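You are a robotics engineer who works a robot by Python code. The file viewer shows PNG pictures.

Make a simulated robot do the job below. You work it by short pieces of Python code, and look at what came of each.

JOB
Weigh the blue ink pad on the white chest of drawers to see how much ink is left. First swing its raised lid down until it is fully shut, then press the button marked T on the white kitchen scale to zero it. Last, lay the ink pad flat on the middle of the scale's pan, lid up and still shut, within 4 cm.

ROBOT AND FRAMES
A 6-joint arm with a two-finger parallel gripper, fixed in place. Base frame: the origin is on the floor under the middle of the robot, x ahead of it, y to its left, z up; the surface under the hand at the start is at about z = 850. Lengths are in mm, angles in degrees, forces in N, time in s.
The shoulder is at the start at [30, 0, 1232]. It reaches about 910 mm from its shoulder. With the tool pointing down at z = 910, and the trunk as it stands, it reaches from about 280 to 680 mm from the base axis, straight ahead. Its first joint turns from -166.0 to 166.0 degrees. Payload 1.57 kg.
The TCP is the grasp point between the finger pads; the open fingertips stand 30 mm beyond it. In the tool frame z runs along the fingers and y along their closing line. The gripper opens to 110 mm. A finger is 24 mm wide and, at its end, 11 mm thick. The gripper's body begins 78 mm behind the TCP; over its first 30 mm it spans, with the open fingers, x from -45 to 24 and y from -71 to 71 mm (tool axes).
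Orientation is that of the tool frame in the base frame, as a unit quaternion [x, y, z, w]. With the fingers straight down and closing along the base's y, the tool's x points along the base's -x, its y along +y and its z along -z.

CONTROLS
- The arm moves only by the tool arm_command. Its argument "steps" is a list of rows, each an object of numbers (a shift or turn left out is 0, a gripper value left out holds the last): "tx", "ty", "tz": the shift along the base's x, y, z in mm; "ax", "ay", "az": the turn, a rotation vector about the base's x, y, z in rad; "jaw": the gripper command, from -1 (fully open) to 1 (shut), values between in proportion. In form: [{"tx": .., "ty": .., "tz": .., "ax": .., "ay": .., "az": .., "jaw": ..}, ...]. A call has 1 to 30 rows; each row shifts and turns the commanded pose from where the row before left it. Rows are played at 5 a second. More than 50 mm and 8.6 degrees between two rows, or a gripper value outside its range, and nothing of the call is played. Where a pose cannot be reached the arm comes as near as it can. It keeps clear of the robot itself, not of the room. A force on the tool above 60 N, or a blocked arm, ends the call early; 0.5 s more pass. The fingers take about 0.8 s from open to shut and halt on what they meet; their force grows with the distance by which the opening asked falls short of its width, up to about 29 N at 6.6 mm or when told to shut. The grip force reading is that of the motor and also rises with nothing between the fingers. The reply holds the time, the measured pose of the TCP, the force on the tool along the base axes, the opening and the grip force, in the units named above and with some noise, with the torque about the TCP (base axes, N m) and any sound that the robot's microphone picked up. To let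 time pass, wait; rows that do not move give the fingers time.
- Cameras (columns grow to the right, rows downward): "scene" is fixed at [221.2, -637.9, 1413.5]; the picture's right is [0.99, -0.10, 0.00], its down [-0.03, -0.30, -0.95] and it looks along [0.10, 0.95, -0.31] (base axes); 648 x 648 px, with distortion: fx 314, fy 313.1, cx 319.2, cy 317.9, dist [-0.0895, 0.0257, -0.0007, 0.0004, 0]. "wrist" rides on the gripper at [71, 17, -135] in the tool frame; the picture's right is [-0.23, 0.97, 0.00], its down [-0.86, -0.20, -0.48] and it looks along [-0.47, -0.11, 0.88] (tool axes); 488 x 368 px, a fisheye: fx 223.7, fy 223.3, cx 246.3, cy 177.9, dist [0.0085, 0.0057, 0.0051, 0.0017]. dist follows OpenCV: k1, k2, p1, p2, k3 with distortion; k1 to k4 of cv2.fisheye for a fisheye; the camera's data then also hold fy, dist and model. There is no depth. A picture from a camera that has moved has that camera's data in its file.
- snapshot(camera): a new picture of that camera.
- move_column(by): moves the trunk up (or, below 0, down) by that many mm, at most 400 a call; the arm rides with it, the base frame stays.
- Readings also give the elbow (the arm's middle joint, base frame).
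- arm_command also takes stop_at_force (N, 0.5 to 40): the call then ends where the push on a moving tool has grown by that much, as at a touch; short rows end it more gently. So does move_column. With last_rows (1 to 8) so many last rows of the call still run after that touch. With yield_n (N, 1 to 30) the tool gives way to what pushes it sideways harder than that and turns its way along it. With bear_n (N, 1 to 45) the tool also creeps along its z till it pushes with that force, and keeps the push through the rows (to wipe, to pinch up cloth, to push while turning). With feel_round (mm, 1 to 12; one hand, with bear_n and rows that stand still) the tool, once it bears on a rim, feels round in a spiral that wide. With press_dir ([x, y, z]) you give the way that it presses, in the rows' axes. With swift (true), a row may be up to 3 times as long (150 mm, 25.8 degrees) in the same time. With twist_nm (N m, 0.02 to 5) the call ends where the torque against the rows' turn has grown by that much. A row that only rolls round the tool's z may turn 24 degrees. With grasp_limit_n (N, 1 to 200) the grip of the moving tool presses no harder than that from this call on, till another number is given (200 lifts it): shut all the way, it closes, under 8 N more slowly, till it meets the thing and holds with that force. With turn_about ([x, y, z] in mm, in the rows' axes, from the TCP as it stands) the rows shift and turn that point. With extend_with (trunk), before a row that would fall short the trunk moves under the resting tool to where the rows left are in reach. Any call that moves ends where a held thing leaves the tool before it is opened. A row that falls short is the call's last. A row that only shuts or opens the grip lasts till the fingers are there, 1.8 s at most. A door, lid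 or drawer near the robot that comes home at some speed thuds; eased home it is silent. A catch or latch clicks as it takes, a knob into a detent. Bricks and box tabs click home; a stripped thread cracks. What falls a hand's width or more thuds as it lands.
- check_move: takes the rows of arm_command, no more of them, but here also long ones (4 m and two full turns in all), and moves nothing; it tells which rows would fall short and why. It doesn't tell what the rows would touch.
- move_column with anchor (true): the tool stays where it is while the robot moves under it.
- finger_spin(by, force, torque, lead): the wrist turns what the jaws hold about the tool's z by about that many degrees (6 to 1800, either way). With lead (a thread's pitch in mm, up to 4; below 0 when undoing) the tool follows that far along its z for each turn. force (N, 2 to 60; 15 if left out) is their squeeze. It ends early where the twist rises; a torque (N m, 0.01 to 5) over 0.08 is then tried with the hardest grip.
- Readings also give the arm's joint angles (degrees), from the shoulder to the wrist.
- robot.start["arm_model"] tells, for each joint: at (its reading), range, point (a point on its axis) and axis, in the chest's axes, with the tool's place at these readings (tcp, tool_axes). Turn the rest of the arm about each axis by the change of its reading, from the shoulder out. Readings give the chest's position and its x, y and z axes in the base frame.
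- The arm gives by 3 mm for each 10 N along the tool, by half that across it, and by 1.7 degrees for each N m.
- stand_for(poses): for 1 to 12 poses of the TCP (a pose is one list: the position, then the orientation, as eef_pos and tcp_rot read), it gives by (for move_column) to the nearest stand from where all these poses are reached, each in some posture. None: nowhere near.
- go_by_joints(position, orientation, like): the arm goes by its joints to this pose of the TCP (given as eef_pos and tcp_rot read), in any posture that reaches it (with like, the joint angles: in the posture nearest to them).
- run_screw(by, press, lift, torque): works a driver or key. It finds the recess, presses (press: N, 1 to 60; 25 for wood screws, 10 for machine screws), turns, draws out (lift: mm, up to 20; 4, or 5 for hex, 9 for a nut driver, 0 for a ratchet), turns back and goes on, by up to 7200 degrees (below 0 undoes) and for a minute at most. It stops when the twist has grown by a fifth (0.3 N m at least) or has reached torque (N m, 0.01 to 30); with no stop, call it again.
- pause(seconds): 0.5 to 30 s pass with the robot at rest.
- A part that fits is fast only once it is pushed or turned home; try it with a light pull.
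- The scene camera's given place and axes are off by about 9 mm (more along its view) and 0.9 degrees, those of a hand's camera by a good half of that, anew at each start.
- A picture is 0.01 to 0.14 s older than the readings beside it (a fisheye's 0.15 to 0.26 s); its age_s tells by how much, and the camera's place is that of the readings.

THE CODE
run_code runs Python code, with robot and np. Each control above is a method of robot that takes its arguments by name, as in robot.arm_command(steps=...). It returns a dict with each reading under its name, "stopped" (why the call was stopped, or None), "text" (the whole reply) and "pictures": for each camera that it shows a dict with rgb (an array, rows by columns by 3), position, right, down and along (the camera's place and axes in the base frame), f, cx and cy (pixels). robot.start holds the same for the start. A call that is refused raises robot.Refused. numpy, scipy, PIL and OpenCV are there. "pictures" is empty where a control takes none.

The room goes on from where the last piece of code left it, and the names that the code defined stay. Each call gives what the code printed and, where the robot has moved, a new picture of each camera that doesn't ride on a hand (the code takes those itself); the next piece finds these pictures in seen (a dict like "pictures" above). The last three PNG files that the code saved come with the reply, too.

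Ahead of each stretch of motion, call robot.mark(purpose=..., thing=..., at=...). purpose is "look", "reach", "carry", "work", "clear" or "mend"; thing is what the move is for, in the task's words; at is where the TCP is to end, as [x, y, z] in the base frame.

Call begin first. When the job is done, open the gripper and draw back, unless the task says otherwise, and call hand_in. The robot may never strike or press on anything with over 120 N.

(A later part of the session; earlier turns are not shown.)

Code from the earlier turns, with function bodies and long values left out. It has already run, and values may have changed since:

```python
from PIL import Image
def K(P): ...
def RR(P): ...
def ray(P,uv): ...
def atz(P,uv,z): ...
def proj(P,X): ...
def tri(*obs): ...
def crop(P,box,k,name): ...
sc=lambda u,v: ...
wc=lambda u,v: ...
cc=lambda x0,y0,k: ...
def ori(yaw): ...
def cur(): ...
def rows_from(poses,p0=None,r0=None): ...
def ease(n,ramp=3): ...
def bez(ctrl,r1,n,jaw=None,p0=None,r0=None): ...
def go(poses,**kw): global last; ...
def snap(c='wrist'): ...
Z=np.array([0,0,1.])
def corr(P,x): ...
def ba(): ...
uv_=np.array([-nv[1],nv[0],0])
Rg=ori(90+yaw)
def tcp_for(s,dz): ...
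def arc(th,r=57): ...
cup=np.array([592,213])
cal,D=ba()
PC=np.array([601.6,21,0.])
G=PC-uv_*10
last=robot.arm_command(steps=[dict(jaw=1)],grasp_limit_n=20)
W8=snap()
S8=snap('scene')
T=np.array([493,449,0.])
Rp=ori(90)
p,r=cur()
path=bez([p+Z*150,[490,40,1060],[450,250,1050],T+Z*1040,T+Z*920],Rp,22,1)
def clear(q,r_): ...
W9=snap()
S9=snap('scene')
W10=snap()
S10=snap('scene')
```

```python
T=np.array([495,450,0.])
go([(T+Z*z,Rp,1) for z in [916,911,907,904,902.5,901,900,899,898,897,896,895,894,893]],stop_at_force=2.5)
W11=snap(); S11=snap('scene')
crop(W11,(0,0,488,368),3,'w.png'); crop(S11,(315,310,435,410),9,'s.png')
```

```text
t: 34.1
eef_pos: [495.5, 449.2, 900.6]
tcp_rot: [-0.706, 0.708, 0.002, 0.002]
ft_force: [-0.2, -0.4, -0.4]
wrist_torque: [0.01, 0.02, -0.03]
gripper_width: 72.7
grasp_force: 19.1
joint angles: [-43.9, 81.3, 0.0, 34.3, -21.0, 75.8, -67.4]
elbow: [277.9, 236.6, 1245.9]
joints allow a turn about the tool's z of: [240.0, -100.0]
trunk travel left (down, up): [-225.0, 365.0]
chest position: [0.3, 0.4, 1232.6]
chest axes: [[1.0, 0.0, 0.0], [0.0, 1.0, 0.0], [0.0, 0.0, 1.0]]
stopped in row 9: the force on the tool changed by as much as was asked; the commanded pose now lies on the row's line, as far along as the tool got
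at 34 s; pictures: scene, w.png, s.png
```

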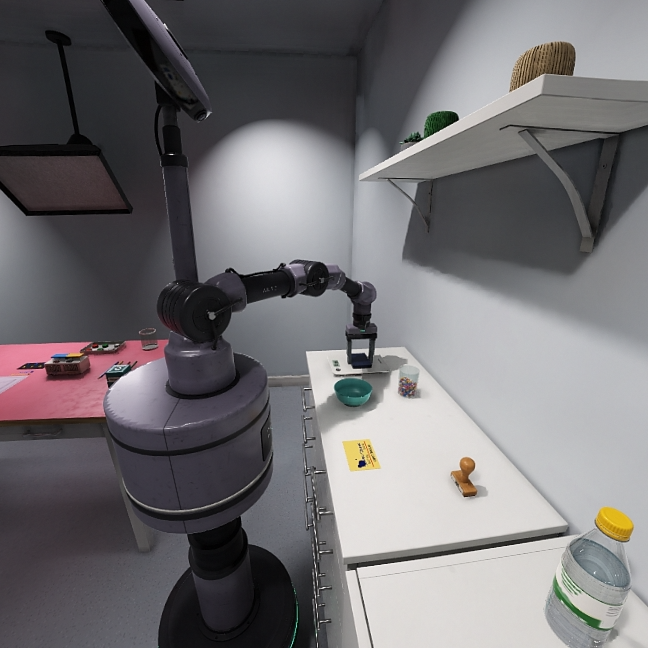

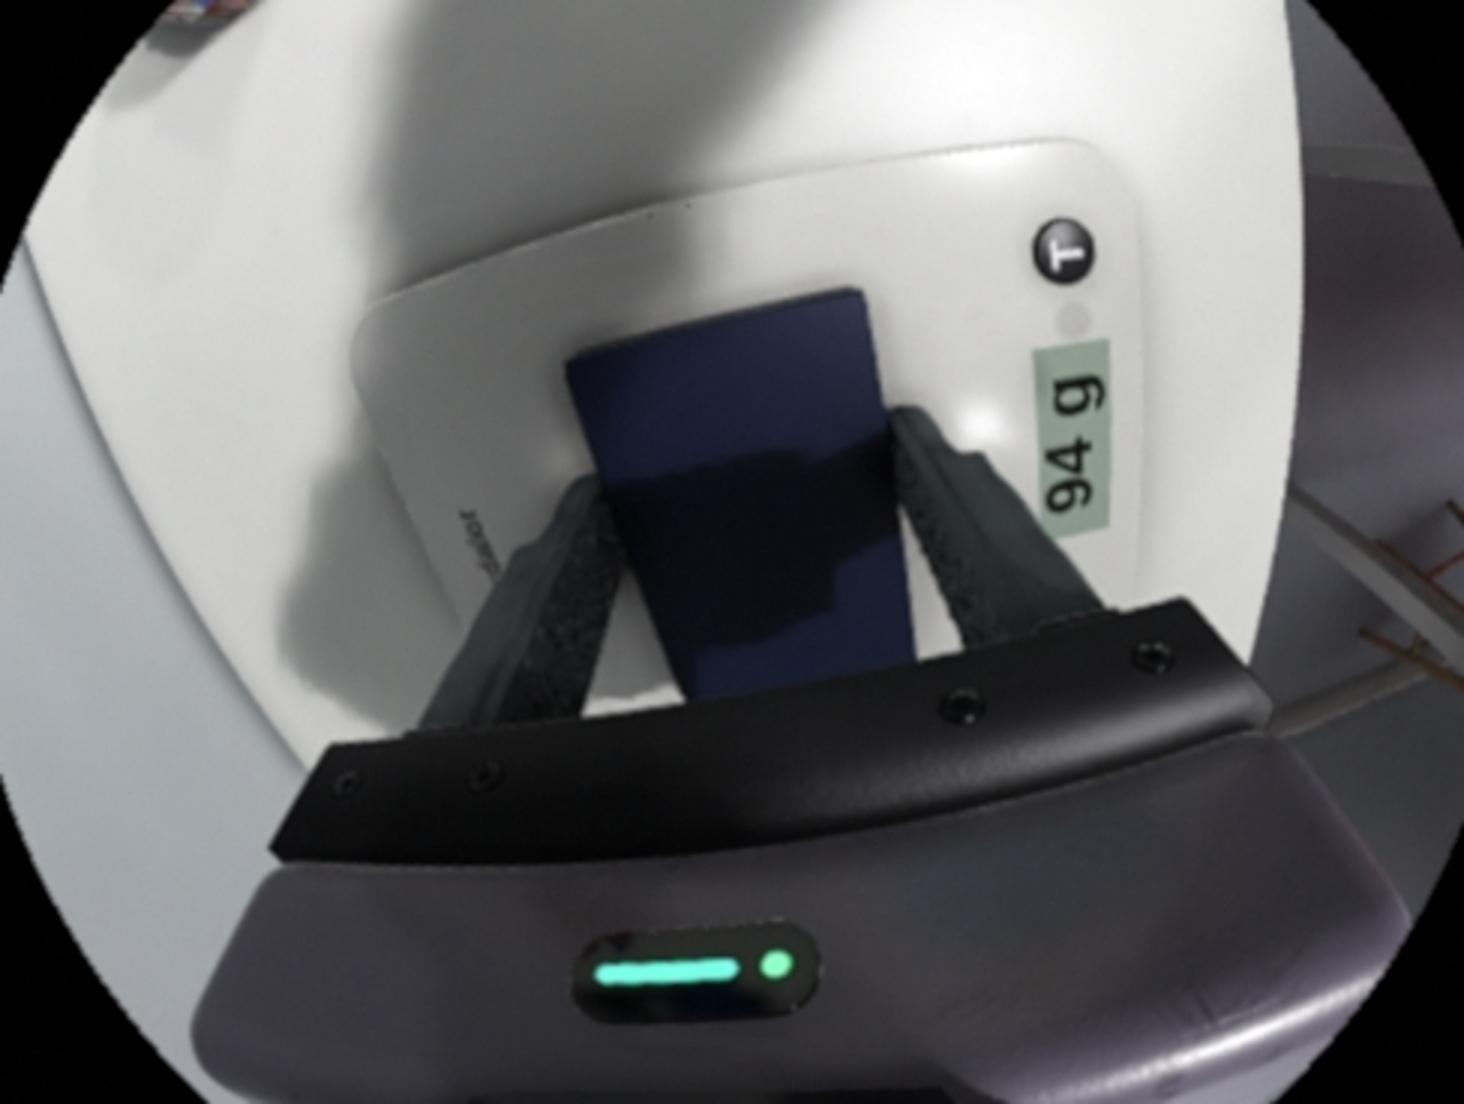

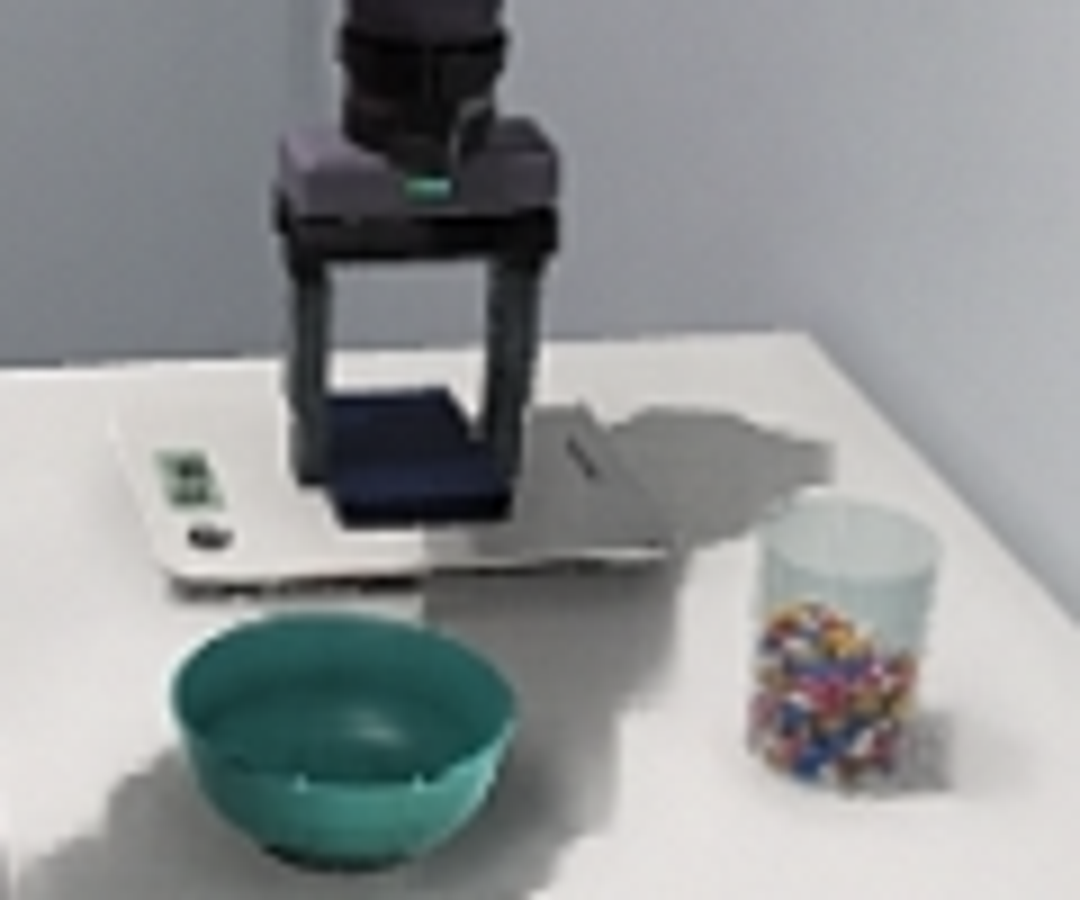

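```python
robot.mark(purpose='clear',thing="blue ink pad",at=[470.,435.,1030.])
last=robot.arm_command(steps=[dict(jaw=-1)]); print(last['gripper_width'],last['ft_force'])
if last['gripper_width']>90:
    p,r=cur(); go(bez([p+Z*80,[470,435,1030]],Rp,7,-1))
W12=snap(); S12=snap('scene')
crop(W12,(0,0,488,368),3,'w.png'); crop(S12,(315,310,435,410),9,'s.png')
```

```text
109.8 [0.8, 0.0, 0.2]
t: 36.7
eef_pos: [469.2, 432.5, 1028.8]
tcp_rot: [0.71, -0.705, 0.0, 0.0]
ft_force: [-0.3, 0.1, -0.8]
wrist_torque: [0.0, -0.01, -0.01]
gripper_width: 109.8
grasp_force: 0.0
joint angles: [-44.6, 59.8, 0.0, 55.3, -21.6, 76.6, -67.3]
elbow: [251.2, 221.6, 1370.7]
joints allow a turn about the tool's z of: [240.0, -100.0]
trunk travel left (down, up): [-225.0, 365.0]
chest position: [0.1, 0.3, 1232.6]
chest axes: [[1.0, 0.0, 0.0001], [0.0, 1.0, 0.0001], [-0.0001, -0.0001, 1.0]]
at 37 s; pictures: scene, w.png, s.png
```

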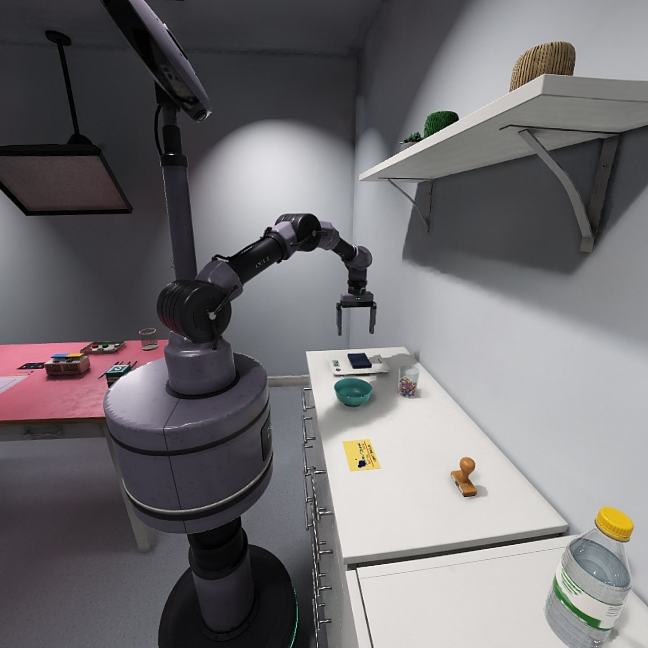

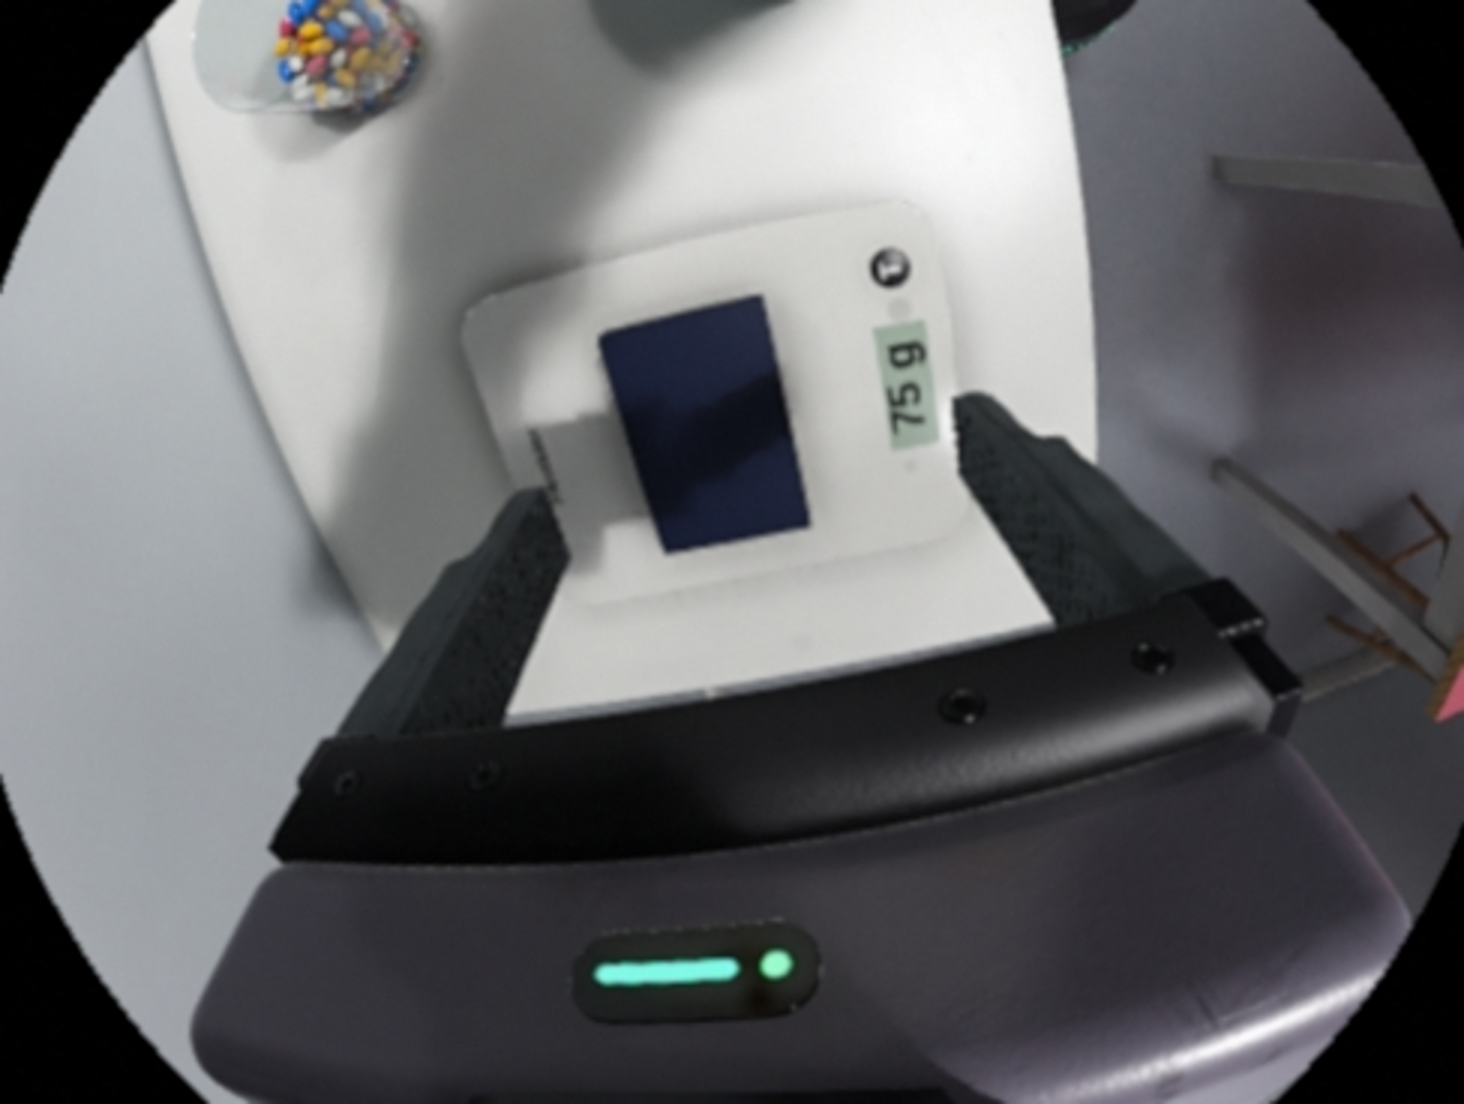

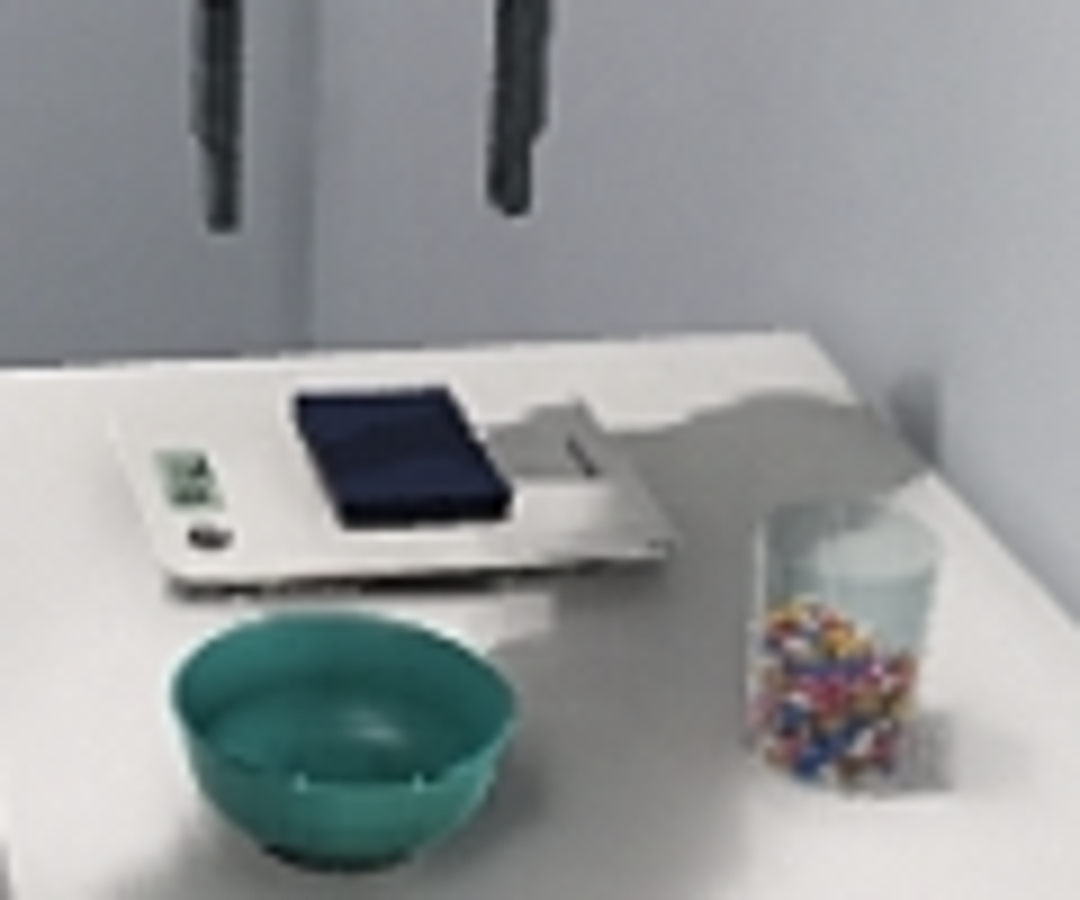

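```python
Q=corr(W12,cal)
C=np.array([atz(Q,wc(*uv),882.5) for uv in [(598,339),(763,297),(811,526),(666,554)]]); print(C,C.mean(0))
E=np.array([atz(Q,wc(*uv),869.5) for uv in [(700,237),(780,572),(950,330),(485,410)]]); print(E)
mid=np.array([(E[2,0]+E[3,0])/2,(E[0,1]+E[1,1])/2]); print(mid,np.linalg.norm(C.mean(0)[:2]-mid))
Wf=snap(); Image.fromarray(Wf['rgb']).crop((140,50,340,220)).rotate(-90,expand=True).resize((850,1000),Image.BICUBIC).save('w.png')
```

```text
[[529.8 404.2 882.5]
 [457.5 403.3 882.5]
 [458.  513.6 882.5]
 [529.6 513.3 882.5]] [493.7 458.6 882.5]
[[477.9 373.3 869.5]
 [478.4 543.6 869.5]
 [377.7 435.7 869.5]
 [597.8 424.1 869.5]]
[487.8 458.5] 5.982698676077581
at 37 s; pictures: w.png
```

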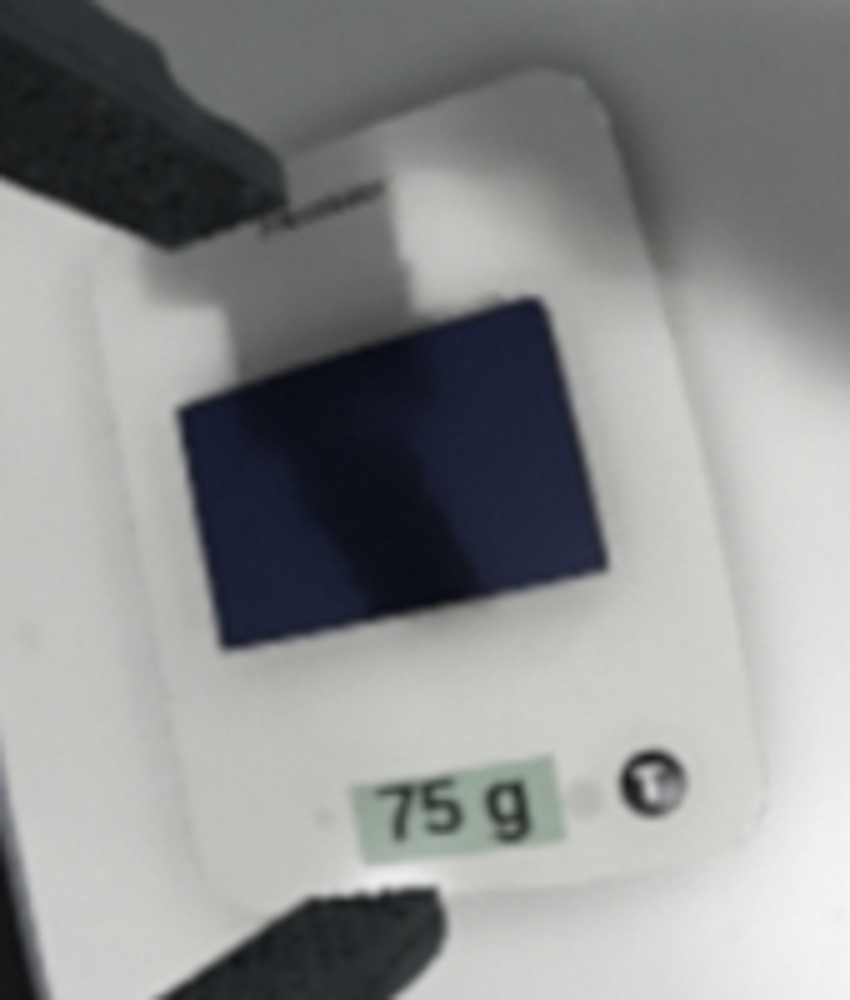

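Request:
hand_in()

```text
Handed in.
```

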